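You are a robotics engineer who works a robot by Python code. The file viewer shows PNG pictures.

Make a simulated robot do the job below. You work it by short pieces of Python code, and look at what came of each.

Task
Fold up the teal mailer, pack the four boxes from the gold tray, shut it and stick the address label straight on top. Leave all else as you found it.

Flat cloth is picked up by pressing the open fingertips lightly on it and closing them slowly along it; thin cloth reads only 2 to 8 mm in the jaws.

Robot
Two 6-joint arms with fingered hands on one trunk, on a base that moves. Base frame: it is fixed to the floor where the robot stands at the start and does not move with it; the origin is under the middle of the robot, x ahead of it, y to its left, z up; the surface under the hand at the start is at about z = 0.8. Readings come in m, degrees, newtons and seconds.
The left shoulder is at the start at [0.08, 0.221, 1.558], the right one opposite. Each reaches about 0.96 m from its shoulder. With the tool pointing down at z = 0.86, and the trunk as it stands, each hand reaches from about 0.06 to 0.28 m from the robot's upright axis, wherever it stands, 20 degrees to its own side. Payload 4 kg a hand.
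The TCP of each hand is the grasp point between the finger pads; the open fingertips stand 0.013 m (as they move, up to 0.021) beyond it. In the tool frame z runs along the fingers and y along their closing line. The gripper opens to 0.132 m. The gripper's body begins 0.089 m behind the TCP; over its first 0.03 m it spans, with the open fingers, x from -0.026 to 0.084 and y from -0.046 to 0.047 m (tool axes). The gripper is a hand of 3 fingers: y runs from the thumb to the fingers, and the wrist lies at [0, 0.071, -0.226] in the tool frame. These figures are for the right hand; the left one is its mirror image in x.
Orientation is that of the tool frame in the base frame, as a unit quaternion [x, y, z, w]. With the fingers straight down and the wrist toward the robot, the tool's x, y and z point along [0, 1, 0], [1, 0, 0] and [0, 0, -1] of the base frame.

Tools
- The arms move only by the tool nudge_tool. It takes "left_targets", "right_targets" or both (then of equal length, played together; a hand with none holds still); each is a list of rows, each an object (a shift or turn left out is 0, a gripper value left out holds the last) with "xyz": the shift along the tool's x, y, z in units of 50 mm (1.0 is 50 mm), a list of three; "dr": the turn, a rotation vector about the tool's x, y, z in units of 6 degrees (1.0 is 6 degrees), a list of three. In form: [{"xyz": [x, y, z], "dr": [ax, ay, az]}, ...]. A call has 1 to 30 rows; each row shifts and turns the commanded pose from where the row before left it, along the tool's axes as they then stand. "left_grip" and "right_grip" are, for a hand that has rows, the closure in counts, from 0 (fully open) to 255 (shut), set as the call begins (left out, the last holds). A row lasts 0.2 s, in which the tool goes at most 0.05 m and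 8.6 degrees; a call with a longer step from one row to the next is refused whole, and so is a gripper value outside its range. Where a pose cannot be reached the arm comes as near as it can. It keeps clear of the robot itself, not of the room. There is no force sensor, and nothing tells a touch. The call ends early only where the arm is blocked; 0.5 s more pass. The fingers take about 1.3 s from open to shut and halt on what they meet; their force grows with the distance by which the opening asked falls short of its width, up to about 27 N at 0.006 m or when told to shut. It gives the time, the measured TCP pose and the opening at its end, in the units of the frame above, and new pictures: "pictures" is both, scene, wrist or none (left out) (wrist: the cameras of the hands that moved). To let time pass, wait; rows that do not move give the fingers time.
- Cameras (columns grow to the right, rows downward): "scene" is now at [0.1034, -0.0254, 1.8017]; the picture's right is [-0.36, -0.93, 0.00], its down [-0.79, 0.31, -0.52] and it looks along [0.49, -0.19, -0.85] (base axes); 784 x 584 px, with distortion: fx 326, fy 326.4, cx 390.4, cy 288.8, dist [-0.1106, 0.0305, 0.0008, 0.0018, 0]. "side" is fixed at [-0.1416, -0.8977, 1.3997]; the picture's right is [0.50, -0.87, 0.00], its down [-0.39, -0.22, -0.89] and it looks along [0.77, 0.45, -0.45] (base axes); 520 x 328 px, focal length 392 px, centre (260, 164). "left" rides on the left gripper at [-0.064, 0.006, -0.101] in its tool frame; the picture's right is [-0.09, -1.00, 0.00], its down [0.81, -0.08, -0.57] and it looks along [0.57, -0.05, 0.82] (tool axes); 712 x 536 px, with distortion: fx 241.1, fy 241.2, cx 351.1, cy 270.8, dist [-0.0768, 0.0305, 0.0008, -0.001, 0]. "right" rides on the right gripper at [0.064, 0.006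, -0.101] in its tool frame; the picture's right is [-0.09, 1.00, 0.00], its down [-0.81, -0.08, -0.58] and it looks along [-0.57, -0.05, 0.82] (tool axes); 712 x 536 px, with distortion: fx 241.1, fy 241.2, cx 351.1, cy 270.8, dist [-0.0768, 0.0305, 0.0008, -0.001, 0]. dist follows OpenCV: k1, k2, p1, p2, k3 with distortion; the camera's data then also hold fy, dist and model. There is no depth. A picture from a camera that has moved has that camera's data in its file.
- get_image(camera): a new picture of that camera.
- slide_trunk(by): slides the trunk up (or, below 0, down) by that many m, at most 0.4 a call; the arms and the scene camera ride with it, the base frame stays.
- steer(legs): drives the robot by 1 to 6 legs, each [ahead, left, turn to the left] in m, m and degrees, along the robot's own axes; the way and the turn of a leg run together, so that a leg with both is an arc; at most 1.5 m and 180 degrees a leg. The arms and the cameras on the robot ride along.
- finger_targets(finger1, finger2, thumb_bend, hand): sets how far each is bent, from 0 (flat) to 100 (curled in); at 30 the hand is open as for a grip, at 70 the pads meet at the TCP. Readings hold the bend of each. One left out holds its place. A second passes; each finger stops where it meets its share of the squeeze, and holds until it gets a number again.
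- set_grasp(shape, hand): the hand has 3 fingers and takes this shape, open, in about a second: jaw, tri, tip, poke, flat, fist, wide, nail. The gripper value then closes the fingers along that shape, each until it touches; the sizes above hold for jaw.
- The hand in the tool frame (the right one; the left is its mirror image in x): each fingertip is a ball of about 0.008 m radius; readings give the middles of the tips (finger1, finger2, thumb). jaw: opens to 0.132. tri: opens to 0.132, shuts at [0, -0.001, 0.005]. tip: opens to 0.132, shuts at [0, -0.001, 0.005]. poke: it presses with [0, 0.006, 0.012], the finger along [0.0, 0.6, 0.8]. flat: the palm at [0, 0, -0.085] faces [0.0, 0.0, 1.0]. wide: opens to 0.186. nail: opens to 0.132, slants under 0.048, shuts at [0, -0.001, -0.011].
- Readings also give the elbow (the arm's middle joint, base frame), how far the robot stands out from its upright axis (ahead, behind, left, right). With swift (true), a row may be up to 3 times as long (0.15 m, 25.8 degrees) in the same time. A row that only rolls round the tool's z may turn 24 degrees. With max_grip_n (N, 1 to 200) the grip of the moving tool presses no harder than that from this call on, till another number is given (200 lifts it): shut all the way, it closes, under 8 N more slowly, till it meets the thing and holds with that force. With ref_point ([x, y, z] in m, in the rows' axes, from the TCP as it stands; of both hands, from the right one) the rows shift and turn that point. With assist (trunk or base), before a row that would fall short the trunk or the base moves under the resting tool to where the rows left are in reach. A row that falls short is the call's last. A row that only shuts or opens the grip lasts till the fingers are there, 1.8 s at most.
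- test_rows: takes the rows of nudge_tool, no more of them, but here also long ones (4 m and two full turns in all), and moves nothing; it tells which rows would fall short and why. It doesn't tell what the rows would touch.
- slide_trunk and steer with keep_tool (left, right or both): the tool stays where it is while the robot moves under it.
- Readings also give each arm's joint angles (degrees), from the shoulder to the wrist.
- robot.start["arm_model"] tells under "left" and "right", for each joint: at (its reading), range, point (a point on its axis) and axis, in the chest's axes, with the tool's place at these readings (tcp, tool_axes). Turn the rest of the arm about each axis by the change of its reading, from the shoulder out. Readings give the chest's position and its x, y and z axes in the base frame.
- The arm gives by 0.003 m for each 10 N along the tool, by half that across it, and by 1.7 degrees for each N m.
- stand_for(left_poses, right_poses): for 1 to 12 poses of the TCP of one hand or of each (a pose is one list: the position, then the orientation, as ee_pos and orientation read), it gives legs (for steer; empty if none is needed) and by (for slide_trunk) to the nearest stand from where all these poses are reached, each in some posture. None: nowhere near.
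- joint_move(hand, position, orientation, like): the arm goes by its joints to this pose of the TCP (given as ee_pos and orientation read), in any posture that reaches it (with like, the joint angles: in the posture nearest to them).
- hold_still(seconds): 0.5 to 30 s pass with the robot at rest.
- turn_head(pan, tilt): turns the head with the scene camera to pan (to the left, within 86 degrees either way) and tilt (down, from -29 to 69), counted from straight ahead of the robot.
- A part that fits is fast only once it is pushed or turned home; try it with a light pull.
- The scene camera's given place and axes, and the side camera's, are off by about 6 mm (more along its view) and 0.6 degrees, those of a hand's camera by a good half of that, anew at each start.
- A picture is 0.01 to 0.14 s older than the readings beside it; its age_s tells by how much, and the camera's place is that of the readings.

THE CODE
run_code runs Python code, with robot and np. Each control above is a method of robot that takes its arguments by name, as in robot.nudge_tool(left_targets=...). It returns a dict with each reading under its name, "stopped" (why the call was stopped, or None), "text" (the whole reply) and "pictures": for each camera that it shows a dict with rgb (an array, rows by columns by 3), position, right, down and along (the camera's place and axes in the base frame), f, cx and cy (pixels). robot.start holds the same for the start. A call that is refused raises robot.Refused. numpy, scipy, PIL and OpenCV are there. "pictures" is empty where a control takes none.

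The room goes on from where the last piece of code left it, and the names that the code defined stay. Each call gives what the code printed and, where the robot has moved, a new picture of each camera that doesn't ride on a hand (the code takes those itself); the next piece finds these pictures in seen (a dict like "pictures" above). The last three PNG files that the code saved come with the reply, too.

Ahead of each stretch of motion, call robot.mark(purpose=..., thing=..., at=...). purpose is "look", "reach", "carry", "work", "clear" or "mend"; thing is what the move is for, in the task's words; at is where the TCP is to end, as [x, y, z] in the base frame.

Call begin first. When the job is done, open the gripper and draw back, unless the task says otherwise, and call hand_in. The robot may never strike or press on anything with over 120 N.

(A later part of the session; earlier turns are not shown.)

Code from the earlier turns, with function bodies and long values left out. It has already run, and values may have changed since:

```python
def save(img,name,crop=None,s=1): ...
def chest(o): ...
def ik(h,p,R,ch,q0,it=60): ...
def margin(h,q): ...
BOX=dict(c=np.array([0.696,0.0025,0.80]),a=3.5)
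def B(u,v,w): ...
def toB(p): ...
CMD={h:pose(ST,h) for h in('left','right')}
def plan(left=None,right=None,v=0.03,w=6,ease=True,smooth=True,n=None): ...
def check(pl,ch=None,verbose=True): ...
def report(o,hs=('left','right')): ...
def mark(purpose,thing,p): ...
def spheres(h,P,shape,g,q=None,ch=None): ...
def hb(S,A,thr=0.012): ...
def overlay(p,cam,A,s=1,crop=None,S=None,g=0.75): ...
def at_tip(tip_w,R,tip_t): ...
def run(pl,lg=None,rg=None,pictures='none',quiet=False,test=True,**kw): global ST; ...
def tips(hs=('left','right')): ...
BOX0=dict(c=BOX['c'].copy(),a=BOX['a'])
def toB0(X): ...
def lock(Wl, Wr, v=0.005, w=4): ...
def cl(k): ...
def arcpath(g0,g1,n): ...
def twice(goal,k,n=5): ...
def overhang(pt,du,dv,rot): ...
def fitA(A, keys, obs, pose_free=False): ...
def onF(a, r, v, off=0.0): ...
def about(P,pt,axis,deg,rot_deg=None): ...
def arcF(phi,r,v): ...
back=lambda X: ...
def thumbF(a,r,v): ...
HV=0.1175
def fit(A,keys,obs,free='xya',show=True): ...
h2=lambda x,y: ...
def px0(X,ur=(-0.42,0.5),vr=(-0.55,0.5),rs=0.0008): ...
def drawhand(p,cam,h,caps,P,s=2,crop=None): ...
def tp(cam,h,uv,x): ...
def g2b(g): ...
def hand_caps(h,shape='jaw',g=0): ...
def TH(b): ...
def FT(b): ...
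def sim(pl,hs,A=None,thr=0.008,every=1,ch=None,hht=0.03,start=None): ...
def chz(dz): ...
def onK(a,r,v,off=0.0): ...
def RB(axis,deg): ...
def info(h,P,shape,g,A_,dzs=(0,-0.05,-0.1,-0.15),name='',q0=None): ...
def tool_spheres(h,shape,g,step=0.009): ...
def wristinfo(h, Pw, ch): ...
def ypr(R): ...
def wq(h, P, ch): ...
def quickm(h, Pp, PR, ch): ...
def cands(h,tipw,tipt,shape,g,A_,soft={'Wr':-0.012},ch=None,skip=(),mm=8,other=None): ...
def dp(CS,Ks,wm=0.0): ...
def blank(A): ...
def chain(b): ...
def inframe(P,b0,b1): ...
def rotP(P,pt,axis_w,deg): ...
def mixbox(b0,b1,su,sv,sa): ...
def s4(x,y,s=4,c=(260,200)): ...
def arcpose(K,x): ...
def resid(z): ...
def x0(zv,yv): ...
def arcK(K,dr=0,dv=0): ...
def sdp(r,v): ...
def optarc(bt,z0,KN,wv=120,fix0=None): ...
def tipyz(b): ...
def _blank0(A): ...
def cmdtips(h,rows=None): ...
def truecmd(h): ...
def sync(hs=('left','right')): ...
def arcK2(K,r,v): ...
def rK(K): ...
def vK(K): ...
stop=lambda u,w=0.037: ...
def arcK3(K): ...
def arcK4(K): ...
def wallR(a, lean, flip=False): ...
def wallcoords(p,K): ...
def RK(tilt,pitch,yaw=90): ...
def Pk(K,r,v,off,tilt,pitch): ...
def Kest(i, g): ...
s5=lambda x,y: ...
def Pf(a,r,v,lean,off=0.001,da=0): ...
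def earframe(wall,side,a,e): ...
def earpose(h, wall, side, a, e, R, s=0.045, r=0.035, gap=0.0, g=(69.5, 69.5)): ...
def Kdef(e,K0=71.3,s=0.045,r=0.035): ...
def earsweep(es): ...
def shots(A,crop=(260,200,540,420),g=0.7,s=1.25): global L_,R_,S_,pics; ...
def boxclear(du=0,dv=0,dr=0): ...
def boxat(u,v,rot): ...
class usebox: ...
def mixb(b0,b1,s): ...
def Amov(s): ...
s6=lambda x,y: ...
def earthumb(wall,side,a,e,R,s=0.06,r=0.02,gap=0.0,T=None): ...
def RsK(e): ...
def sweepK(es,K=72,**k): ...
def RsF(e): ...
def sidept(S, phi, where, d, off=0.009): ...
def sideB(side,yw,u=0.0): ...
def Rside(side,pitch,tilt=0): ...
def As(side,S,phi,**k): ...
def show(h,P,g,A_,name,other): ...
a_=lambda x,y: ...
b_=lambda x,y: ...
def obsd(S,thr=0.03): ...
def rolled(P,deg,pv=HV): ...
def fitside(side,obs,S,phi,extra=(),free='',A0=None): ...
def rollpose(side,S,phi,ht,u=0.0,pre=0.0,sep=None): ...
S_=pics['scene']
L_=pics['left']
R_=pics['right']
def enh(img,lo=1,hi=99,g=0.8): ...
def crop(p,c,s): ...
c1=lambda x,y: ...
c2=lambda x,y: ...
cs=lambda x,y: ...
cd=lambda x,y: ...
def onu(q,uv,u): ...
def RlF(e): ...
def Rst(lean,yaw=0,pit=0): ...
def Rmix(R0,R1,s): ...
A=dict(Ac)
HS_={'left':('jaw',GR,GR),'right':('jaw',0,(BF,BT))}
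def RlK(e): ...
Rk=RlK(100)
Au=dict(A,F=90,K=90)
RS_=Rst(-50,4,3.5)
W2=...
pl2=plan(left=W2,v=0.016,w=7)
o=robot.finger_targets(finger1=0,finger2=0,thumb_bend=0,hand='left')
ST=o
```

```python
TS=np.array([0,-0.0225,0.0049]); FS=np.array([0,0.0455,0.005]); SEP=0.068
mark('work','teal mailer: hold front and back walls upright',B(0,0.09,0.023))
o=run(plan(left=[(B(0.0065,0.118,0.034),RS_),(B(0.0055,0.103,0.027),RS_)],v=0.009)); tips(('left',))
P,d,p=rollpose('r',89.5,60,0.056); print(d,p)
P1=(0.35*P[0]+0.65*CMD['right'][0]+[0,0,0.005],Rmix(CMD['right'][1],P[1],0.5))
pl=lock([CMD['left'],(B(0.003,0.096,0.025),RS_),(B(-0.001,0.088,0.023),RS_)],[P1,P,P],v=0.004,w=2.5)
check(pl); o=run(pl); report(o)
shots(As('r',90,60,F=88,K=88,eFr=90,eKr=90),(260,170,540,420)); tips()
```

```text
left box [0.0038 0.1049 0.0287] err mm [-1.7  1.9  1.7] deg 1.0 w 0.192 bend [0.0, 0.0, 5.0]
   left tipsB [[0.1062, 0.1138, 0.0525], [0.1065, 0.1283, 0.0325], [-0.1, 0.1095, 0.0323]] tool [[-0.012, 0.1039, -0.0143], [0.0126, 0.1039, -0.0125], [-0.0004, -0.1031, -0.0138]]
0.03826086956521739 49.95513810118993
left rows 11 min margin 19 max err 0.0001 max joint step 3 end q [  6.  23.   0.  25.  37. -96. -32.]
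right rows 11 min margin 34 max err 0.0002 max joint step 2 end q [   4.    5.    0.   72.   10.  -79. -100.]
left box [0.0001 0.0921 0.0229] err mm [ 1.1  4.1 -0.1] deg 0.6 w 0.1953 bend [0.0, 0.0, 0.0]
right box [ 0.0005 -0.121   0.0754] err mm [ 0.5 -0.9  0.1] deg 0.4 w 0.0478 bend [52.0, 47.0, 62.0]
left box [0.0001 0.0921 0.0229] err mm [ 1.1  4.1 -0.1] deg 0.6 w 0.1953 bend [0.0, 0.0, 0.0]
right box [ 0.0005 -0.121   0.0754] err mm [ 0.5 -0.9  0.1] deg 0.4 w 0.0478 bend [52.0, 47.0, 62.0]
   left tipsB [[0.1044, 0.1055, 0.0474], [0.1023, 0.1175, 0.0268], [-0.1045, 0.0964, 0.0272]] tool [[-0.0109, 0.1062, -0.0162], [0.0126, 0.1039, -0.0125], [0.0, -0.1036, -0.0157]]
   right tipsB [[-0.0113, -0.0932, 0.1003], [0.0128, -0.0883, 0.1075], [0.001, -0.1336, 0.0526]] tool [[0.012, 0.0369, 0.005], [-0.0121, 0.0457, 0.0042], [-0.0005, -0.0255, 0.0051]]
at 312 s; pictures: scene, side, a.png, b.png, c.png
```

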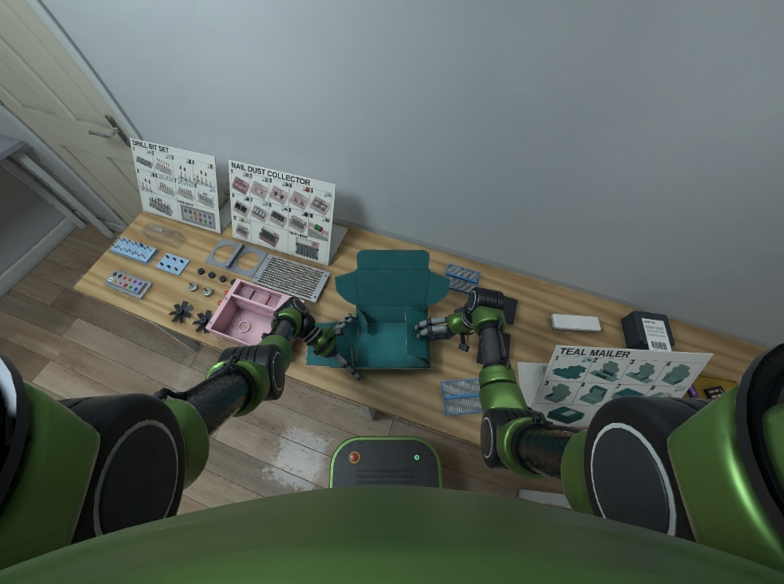

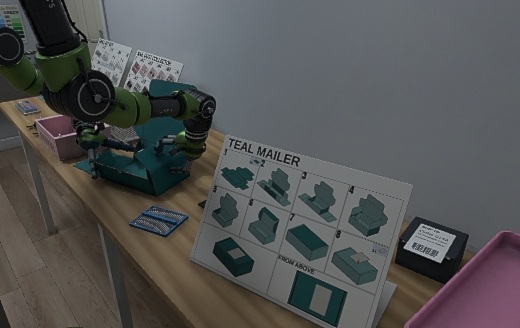

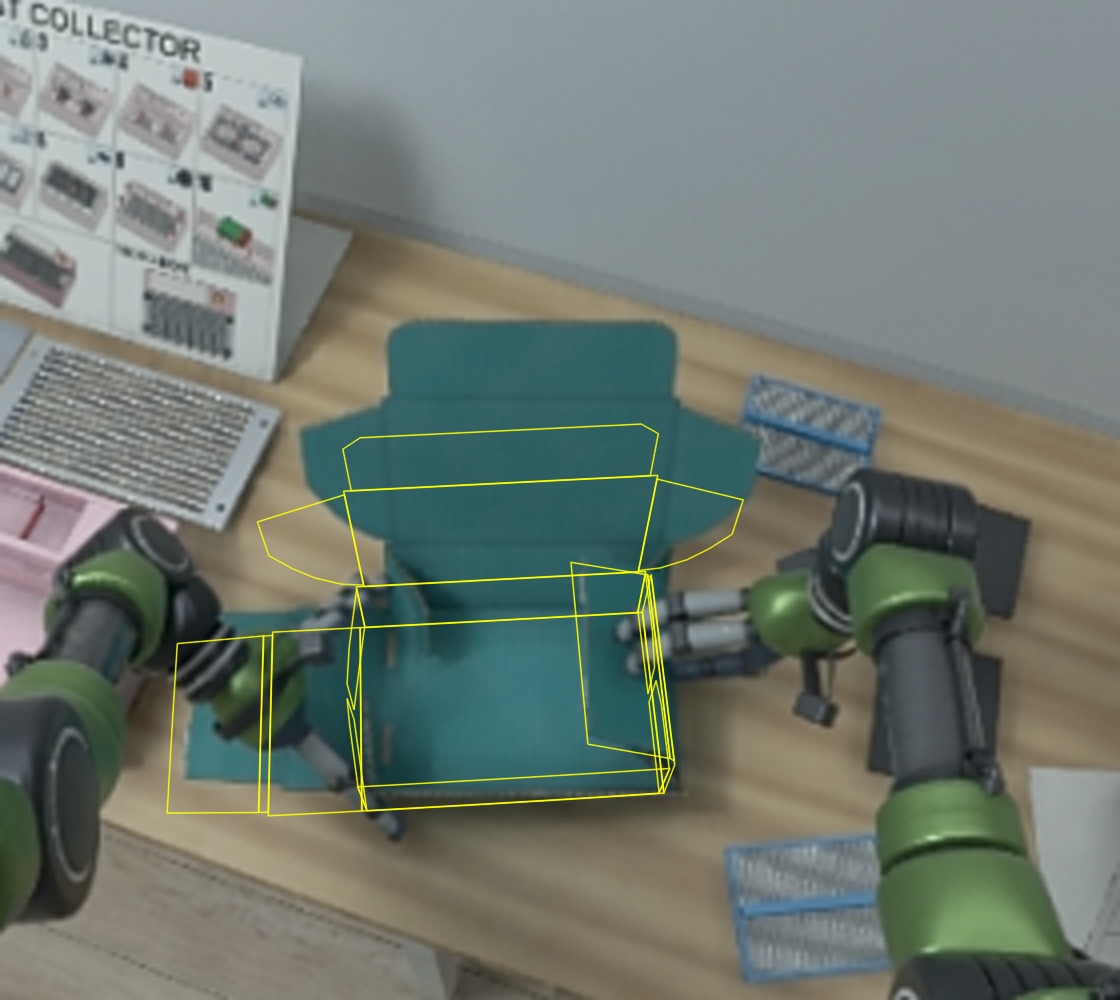

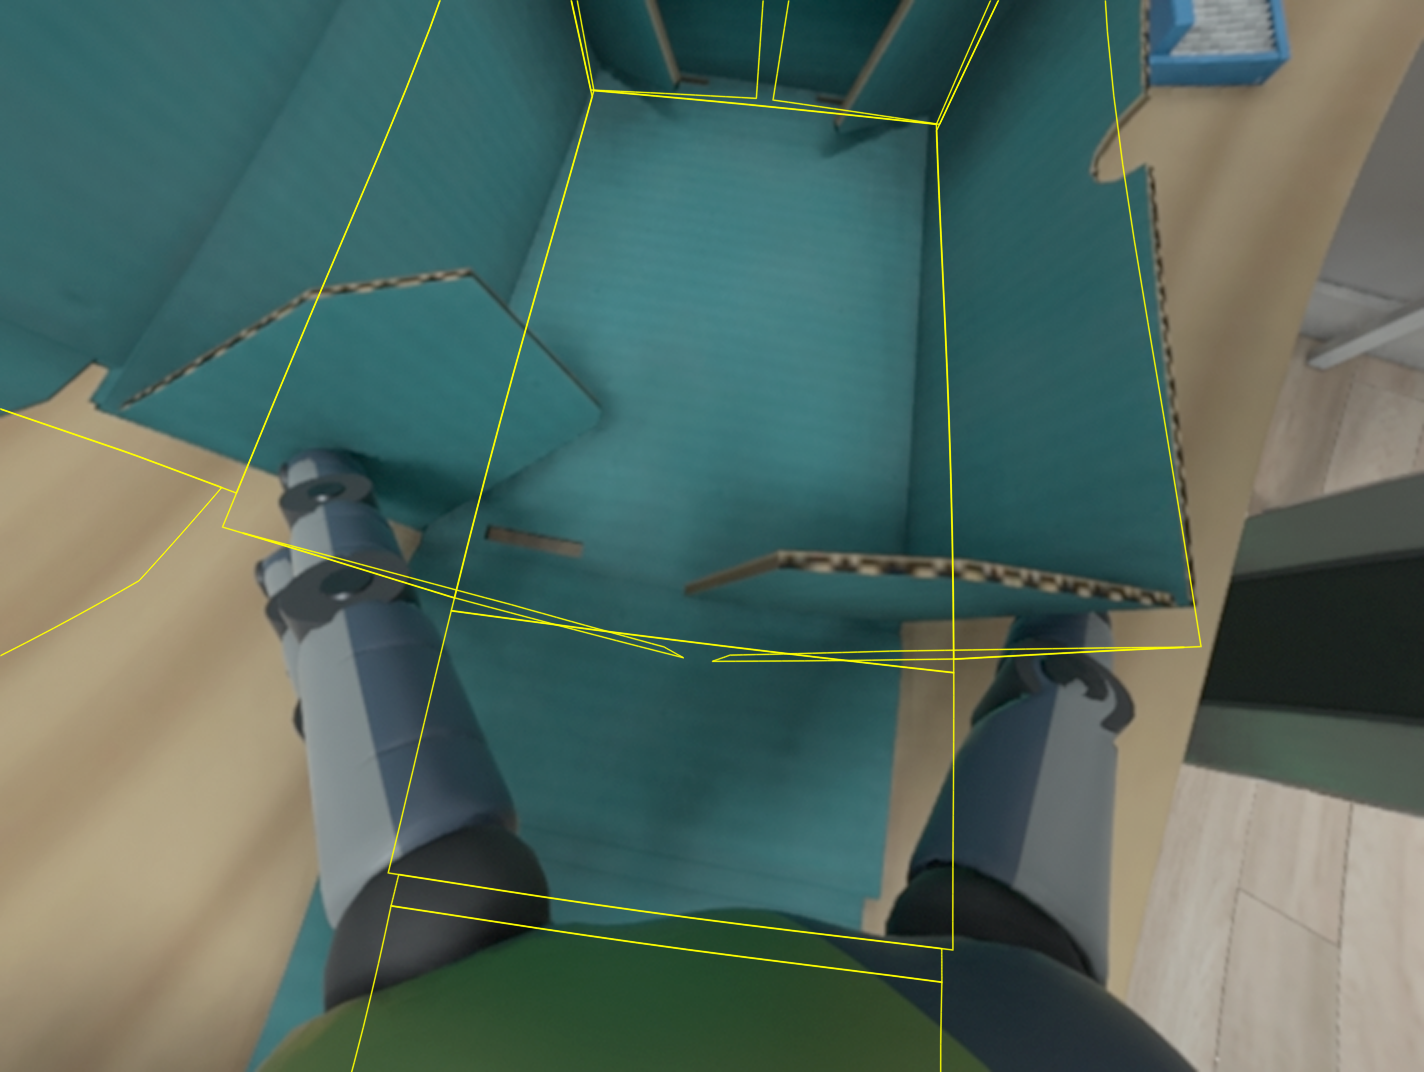

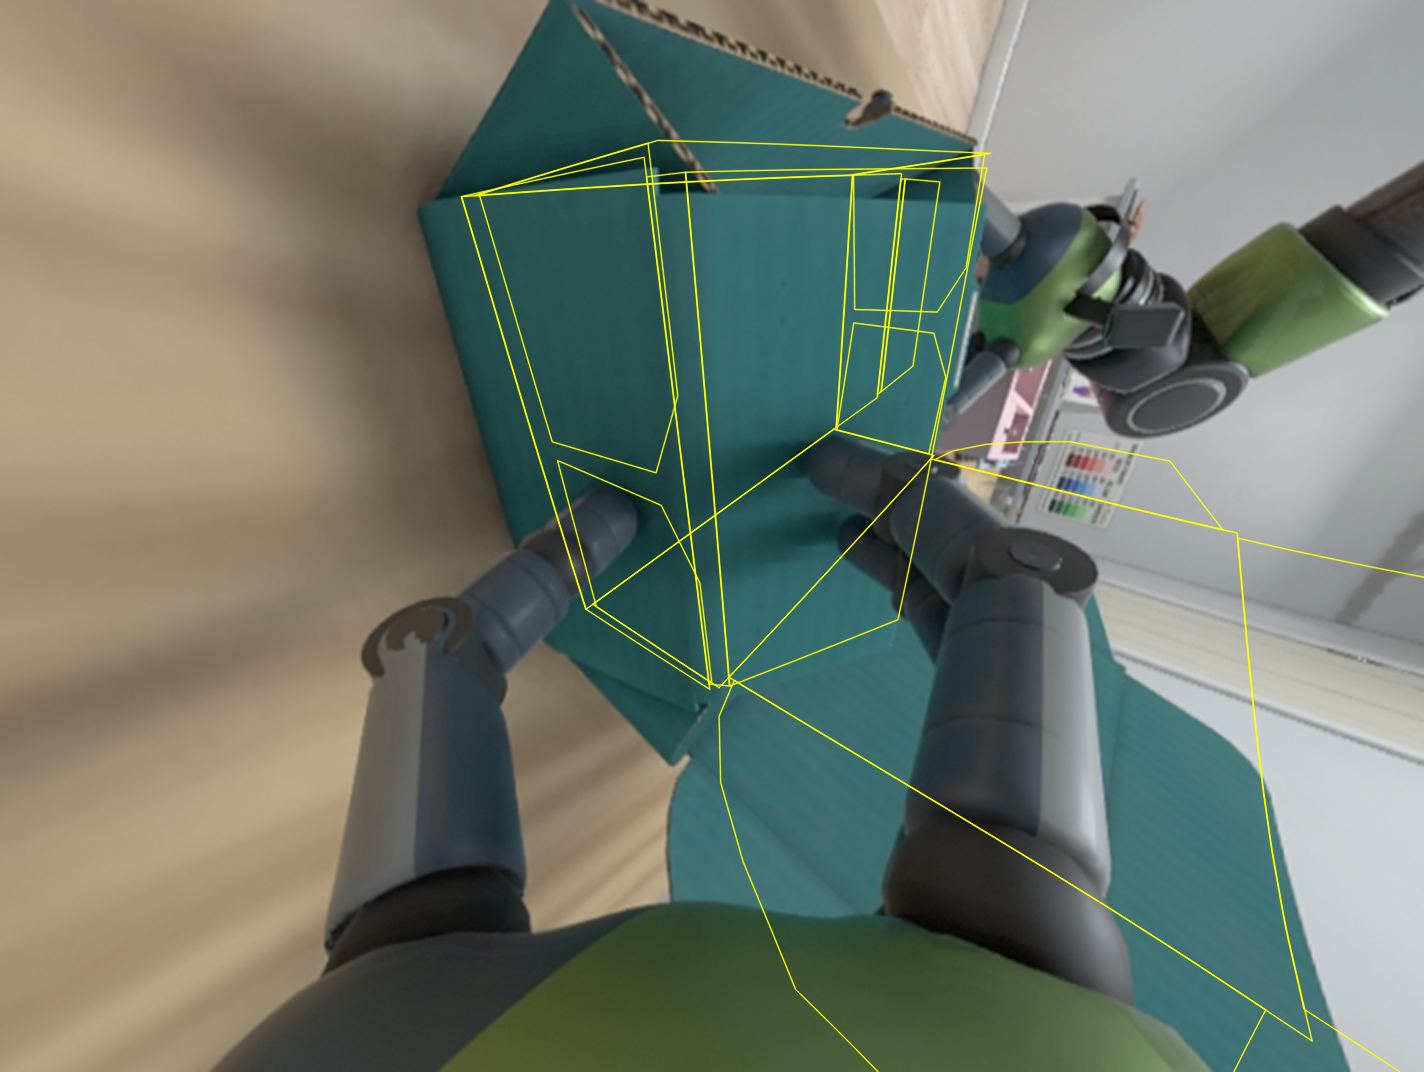

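```python
obs=[('left',L_,('Sl',1),h2(878,897)),('left',L_,('F',2),h2(1190,600)),('left',L_,('base',3),h2(902,622)),('left',L_,('base',2),h2(425,528)),('left',L_,('K',2),h2(100,398)),('left',L_,('eKl',2),h2(470,272)),('left',L_,('eFl',2),h2(780,558)),
('left',L_,('base',0),h2(930,128)),('left',L_,('F',1,2),h2(1145,20)),
('scene',S_,('Il',1),s6(188,778)),('scene',S_,('T',2,3),s6(530,321)),('scene',S_,('Wl',5),s6(301,433)),('scene',S_,('Wr',5),s6(757,434)),('scene',S_,('L',3,0),s6(520,541)),
('right',R_,('Sr',1),h2(655,168)),('right',R_,('Ir',1),h2(986,205)),('right',R_,('Ir',2),h2(890,645)),('right',R_,('Sr',2),h2(698,708)),('right',R_,('Sr',0),h2(428,205)),('right',R_,('K',1),h2(676,760))]
Ac=fitside('r',obs,98,55,extra=('F','K','eKl','eFl'),free='xya',A0=dict(A,F=66,K=70,eKl=120,eFr=115,eKr=115)); A=dict(Ac); print(toB0(BOX['c']).round(4),BOX['a']-BOX0['a'],boxclear())
save(overlay(S_,'scene',Ac,4,(260,170,540,420)),'a.png'); save(np.hstack([overlay(L_,'left',Ac,1.25),overlay(R_,'right',Ac,1.25)]),'c.png'); tips()
```

```text
S,phi,extra [100.6  46.9  70.   69.  119.6  83. ] shift [ 0.0097 -0.0149 -3.6854] res [ -1.1  -1.4   5.6  -1.1  -0.5   4.2  -2.9   5.9  -7.4  -0.7   1.4  -0.1
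  -0.9  -0.    1.3 -10.3   1.6  -1.3   0.3  -1.2  -1.1  -1.5   0.8  -0.5
  -0.6  -1.3   1.7   0.3  -2.3  -0.   -0.9  -1.5  -2.6  -1.   -0.1   0.7
  -0.5]
[-0.0569 -0.0133  0.    ] -3.662971241498305 {'pink': 20, 'filtF': 38, 'pad1': -4}
   left tipsB [[0.0877, 0.1268, 0.0474], [0.0849, 0.1387, 0.0268], [-0.1202, 0.1043, 0.0272]] tool [[-0.0109, 0.1062, -0.0162], [0.0126, 0.1039, -0.0125], [0.0, -0.1036, -0.0157]]
   right tipsB [[-0.0149, -0.0789, 0.1003], [0.0088, -0.0724, 0.1075], [-0.0001, -0.1184, 0.0526]] tool [[0.012, 0.0369, 0.005], [-0.0121, 0.0457, 0.0042], [-0.0005, -0.0255, 0.0051]]
at 312 s; pictures: a.png, c.png
```

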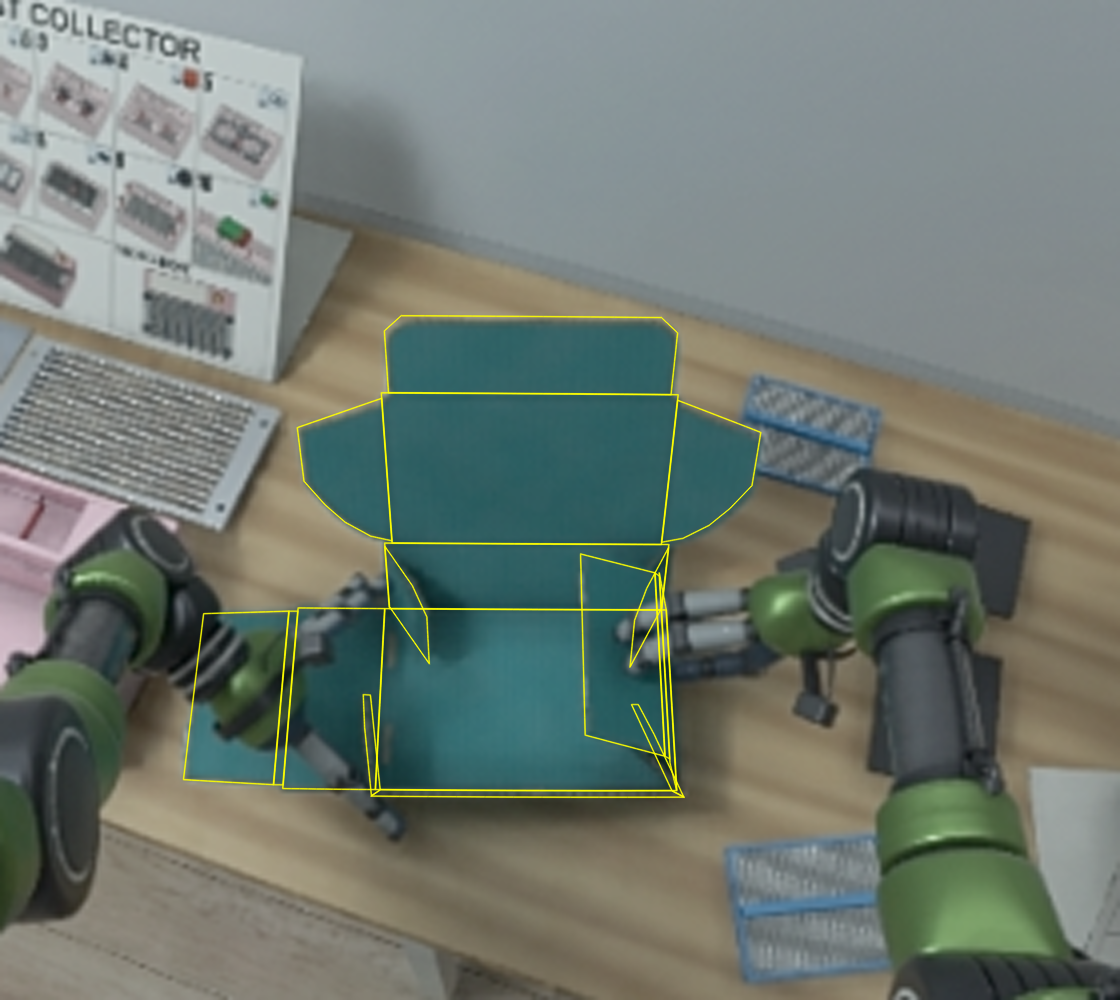

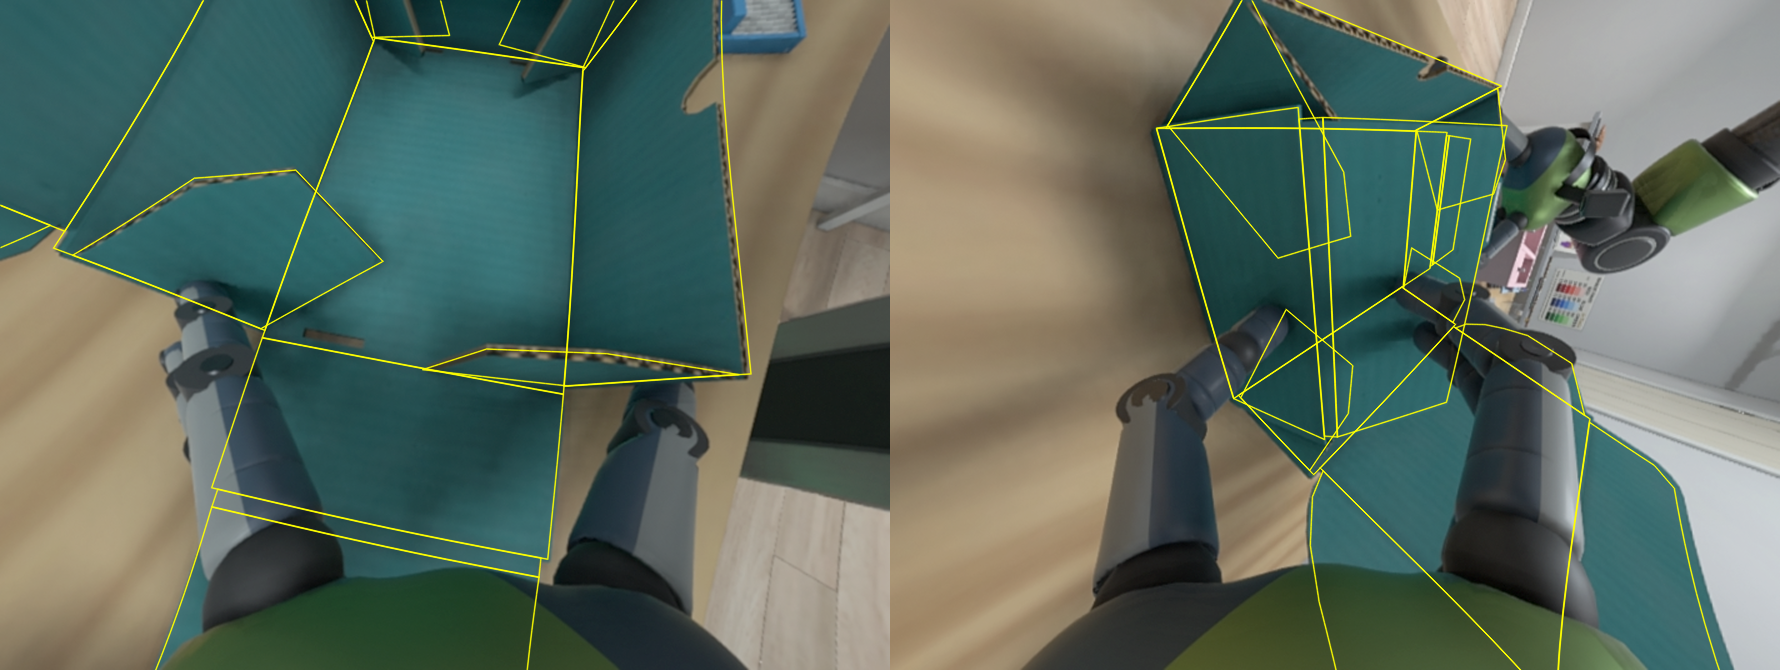

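```python
def at_fing(side,yw,pitch,u=0.0,F=None): return at_tip(sideB(side,yw,u),Rside(side,pitch),FS if F is None else F)
FSn=np.array([0,0.0413,0.0046]); print(toB(CMD['right'][0]+CMD['right'][1]@FSn)+[0,HV,0])
Wr=[at_fing('r',sidept(91,56,'I',0.035,0.011),48,-0.002,FSn),at_fing('r',sidept(90,70,'I',0.035,0.011),41,-0.001,FSn),at_fing('r',(0.0375,0.0875),35,0,FSn)]
for P in Wr: print((toB(P[0]+P[1]@TS)+[0,HV,0]).round(4))
mark('mend','teal mailer: side wall back upright',Wr[-1][0])
o=run(plan(right=Wr,v=0.004,w=2.5)); report(o)
RS_=Rst(-46,3,-1.5)
T0=np.array([0,-0.1036,-0.015]); F1=np.array([-0.012,0.104,-0.0135])
def straddle(vt,wt,uc=0.0):
    m=(T0+F1)/2; return at_tip(B(uc,vt,wt),RS_,m)
for P in (straddle(0.135,0.03),straddle(0.109,0.028)):
    q,e=ik('left',*P,chest(ST),np.array(ST['left_joint angles']),300); S=spheres('left',P,'jaw',(0,0),q); print(int(margin('left',q)),q.round(0),round(e,4),hb(S,dict(A,eKl=83),0.012),obsd(S),[toB(P[0]+P[1]@x).round(3).tolist() for x in(T0,F1,F1*[-1,1,1])])
shots(As('r',90,80),(260,170,540,420)); tips()
```

```text
[-0.00388356  0.04257253  0.10392069]
[-0.002  -0.0142  0.0587]
[-0.001  -0.0145  0.0579]
[-0.     -0.0146  0.0507]
right box [-0.0012 -0.1152  0.0718] err mm [-1.2  1.2  4.2] deg 1.0 w 0.0521 bend [49.0, 47.0, 63.0]
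left box [-0.0157  0.1043  0.0224] err mm [ 0.6  1.7 -0.6] deg 0.1 w 0.1944 bend [0.0, 0.0, 4.0]
right box [-0.0012 -0.1152  0.0718] err mm [-1.2  1.2  4.2] deg 1.0 w 0.0521 bend [49.0, 47.0, 63.0]
11 [   7.   25.    0.   29.   30. -103.  -28.] 0.0222 {'table': (6, 'f22')} {'pink': (18, 'wrist')} [[-0.104, 0.134, 0.029], [0.104, 0.136, 0.031], [0.103, 0.152, 0.014]]
13 [   4.   24.    0.   29.   33. -102.  -26.] 0.0222 {'F': (0, 'th2'), 'K': (-1, 'f12'), 'eFl': (0, 'th2'), 'eKl': (-1, 'f12'), 'table': (4, 'f22')} {'pink': (19, 'wrist'), 'TABLE': (6, 'f22')} [[-0.104, 0.108, 0.027], [0.104, 0.11, 0.029], [0.103, 0.126, 0.012]]
   left tipsB [[0.087, 0.1215, 0.047], [0.0847, 0.1358, 0.0271], [-0.1204, 0.1021, 0.0261]] tool [[-0.0119, 0.1054, -0.0141], [0.0126, 0.1039, -0.0125], [0.0, -0.1036, -0.0157]]
   right tipsB [[-0.0135, -0.0777, 0.0932], [0.0109, -0.0757, 0.0951], [-0.0017, -0.1306, 0.0532]] tool [[0.0123, 0.043, 0.0047], [-0.0121, 0.0457, 0.0042], [0.0005, -0.0233, 0.006]]
at 315 s; pictures: scene, side, a.png, b.png, c.png
```

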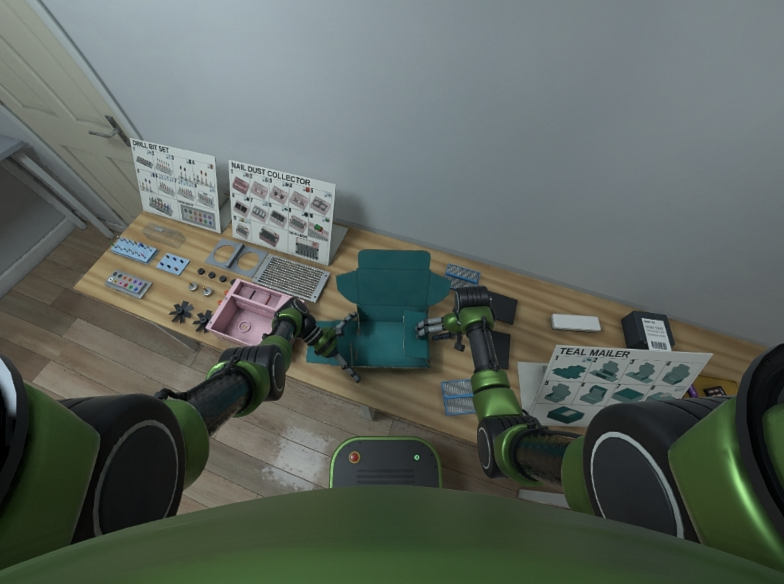

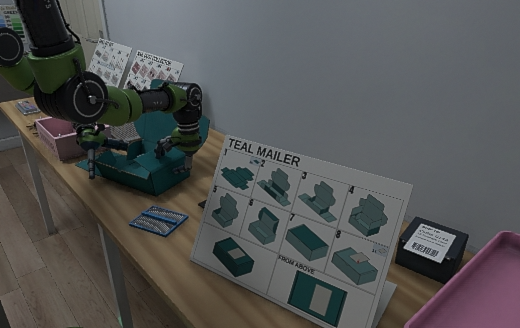

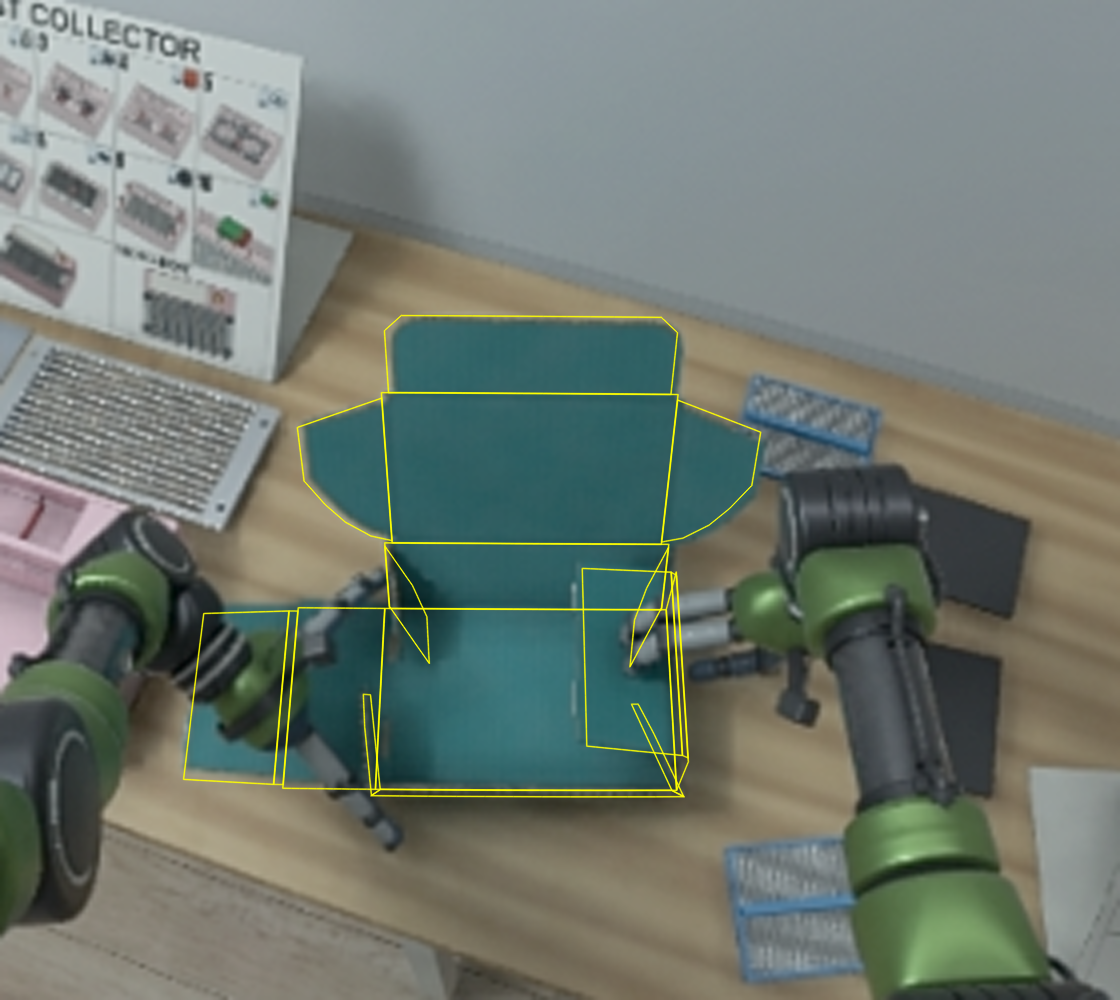

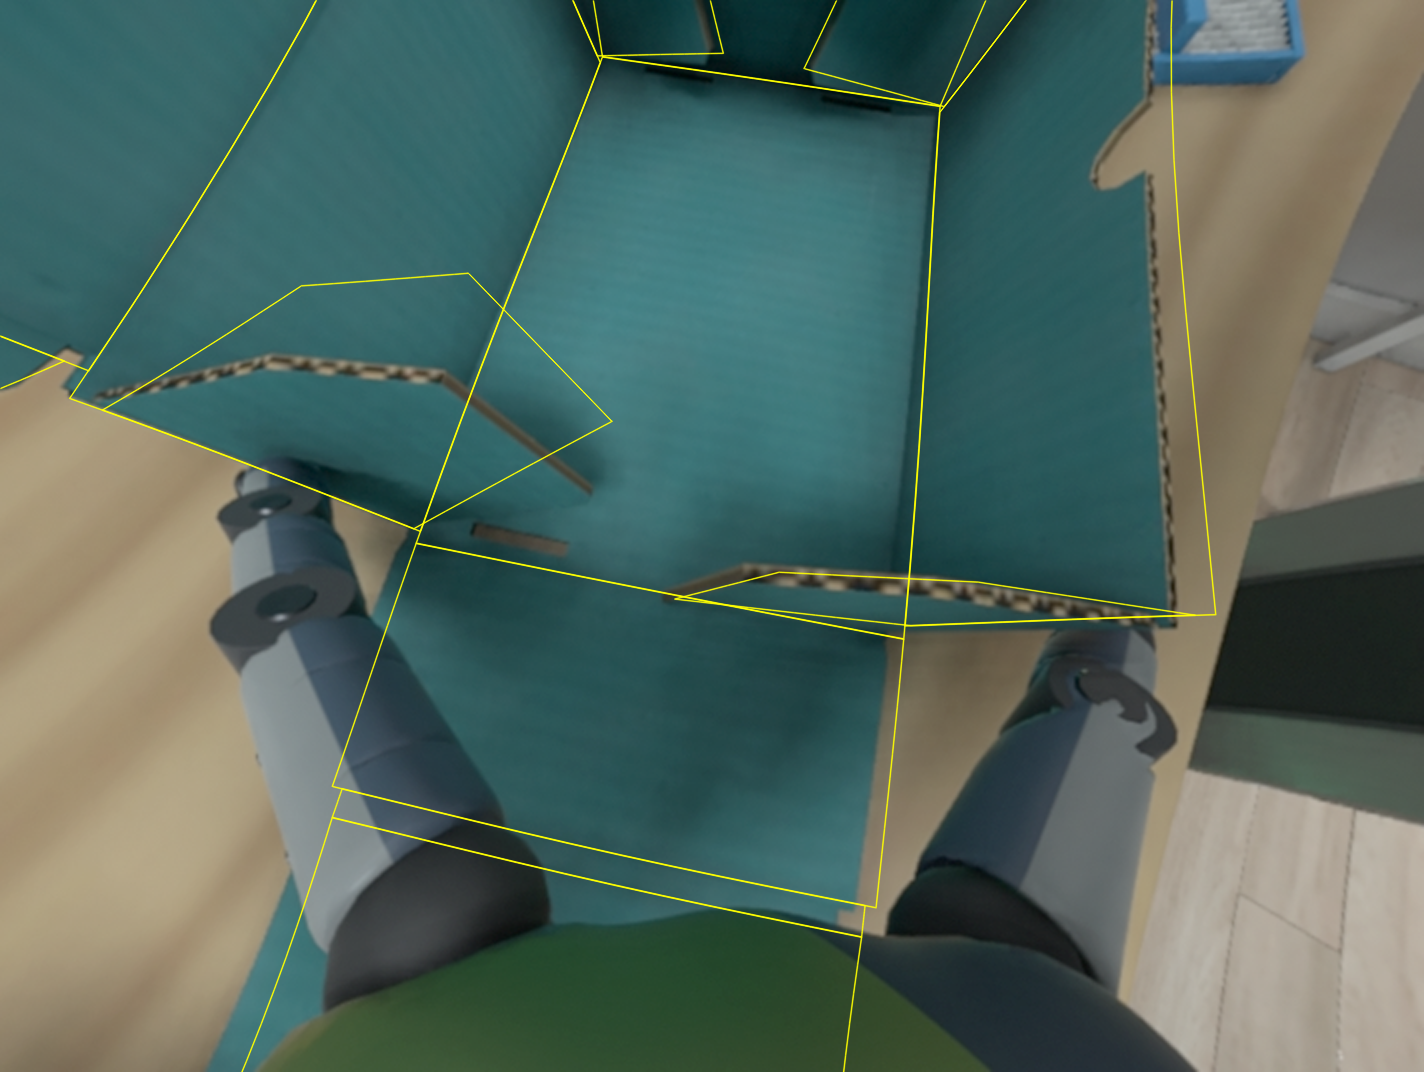

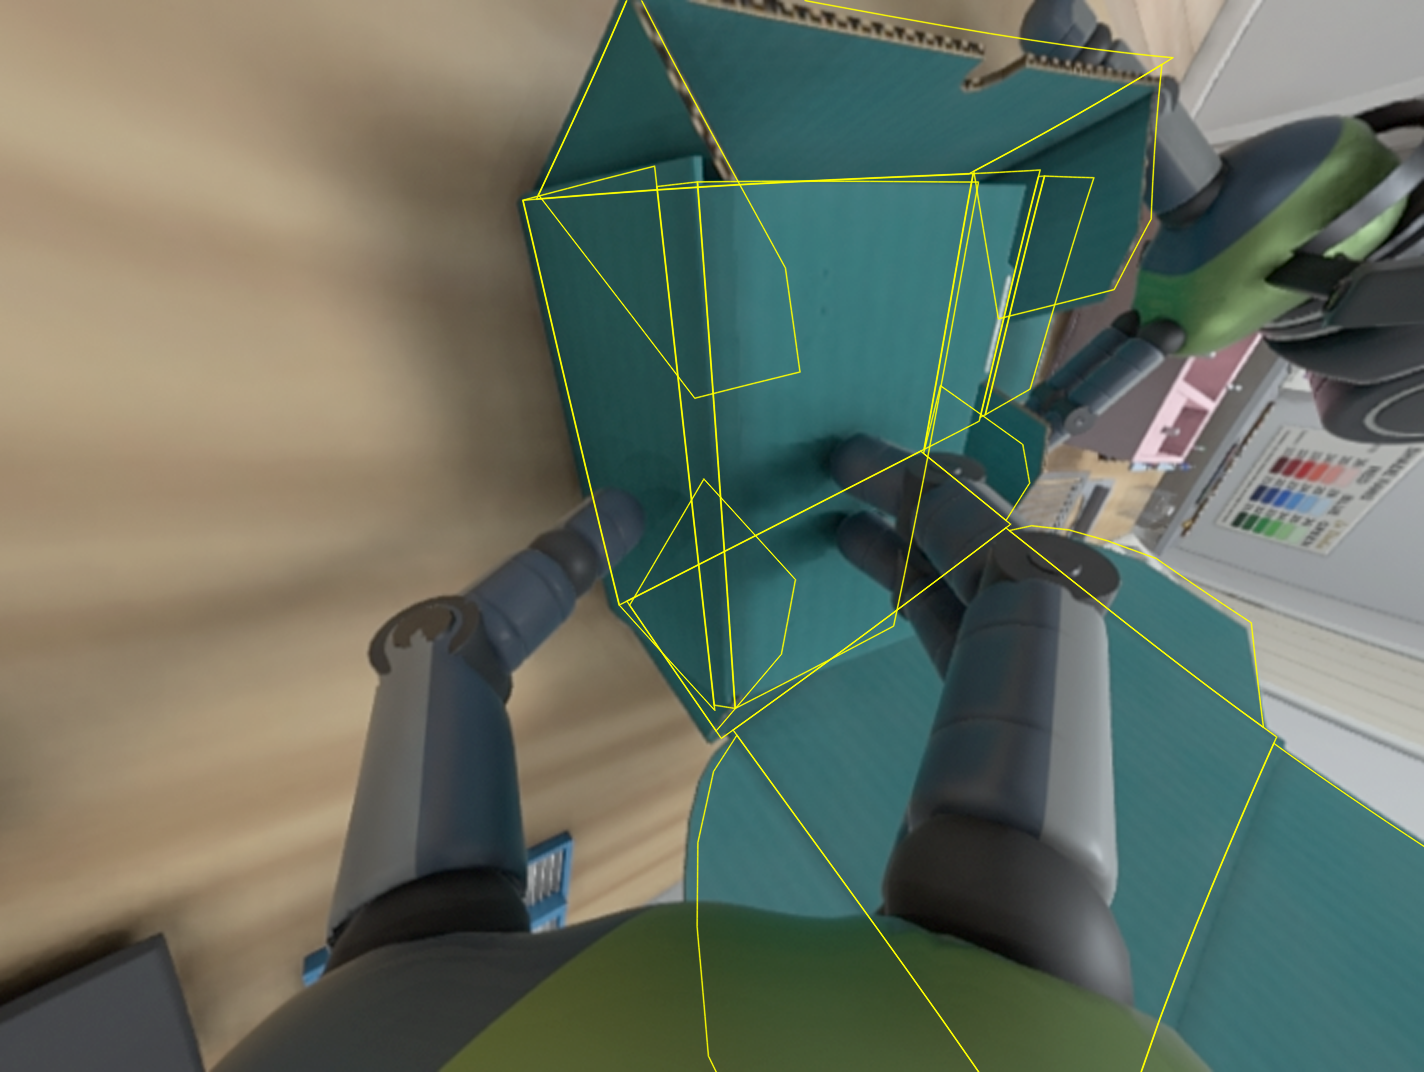

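```python
import inspect
A.update(Sr=93,Pr=37.5,Ir=37.5,eKl=100)
shots(A,(260,170,540,420)); report(ST); tips()
```

```text
left box [-0.0157  0.1043  0.0224] err mm [ 0.6  1.7 -0.6] deg 0.1 w 0.1944 bend [0.0, 0.0, 4.0]
right box [-0.0012 -0.1152  0.0718] err mm [-1.2  1.2  4.2] deg 1.0 w 0.0521 bend [49.0, 47.0, 63.0]
   left tipsB [[0.087, 0.1215, 0.047], [0.0847, 0.1358, 0.0271], [-0.1204, 0.1021, 0.0261]] tool [[-0.0119, 0.1054, -0.0141], [0.0126, 0.1039, -0.0125], [0.0, -0.1036, -0.0157]]
   right tipsB [[-0.0135, -0.0777, 0.0932], [0.0109, -0.0757, 0.0951], [-0.0017, -0.1306, 0.0532]] tool [[0.0123, 0.043, 0.0047], [-0.0121, 0.0457, 0.0042], [0.0005, -0.0233, 0.006]]
at 315 s; pictures: a.png, b.png, c.png
```

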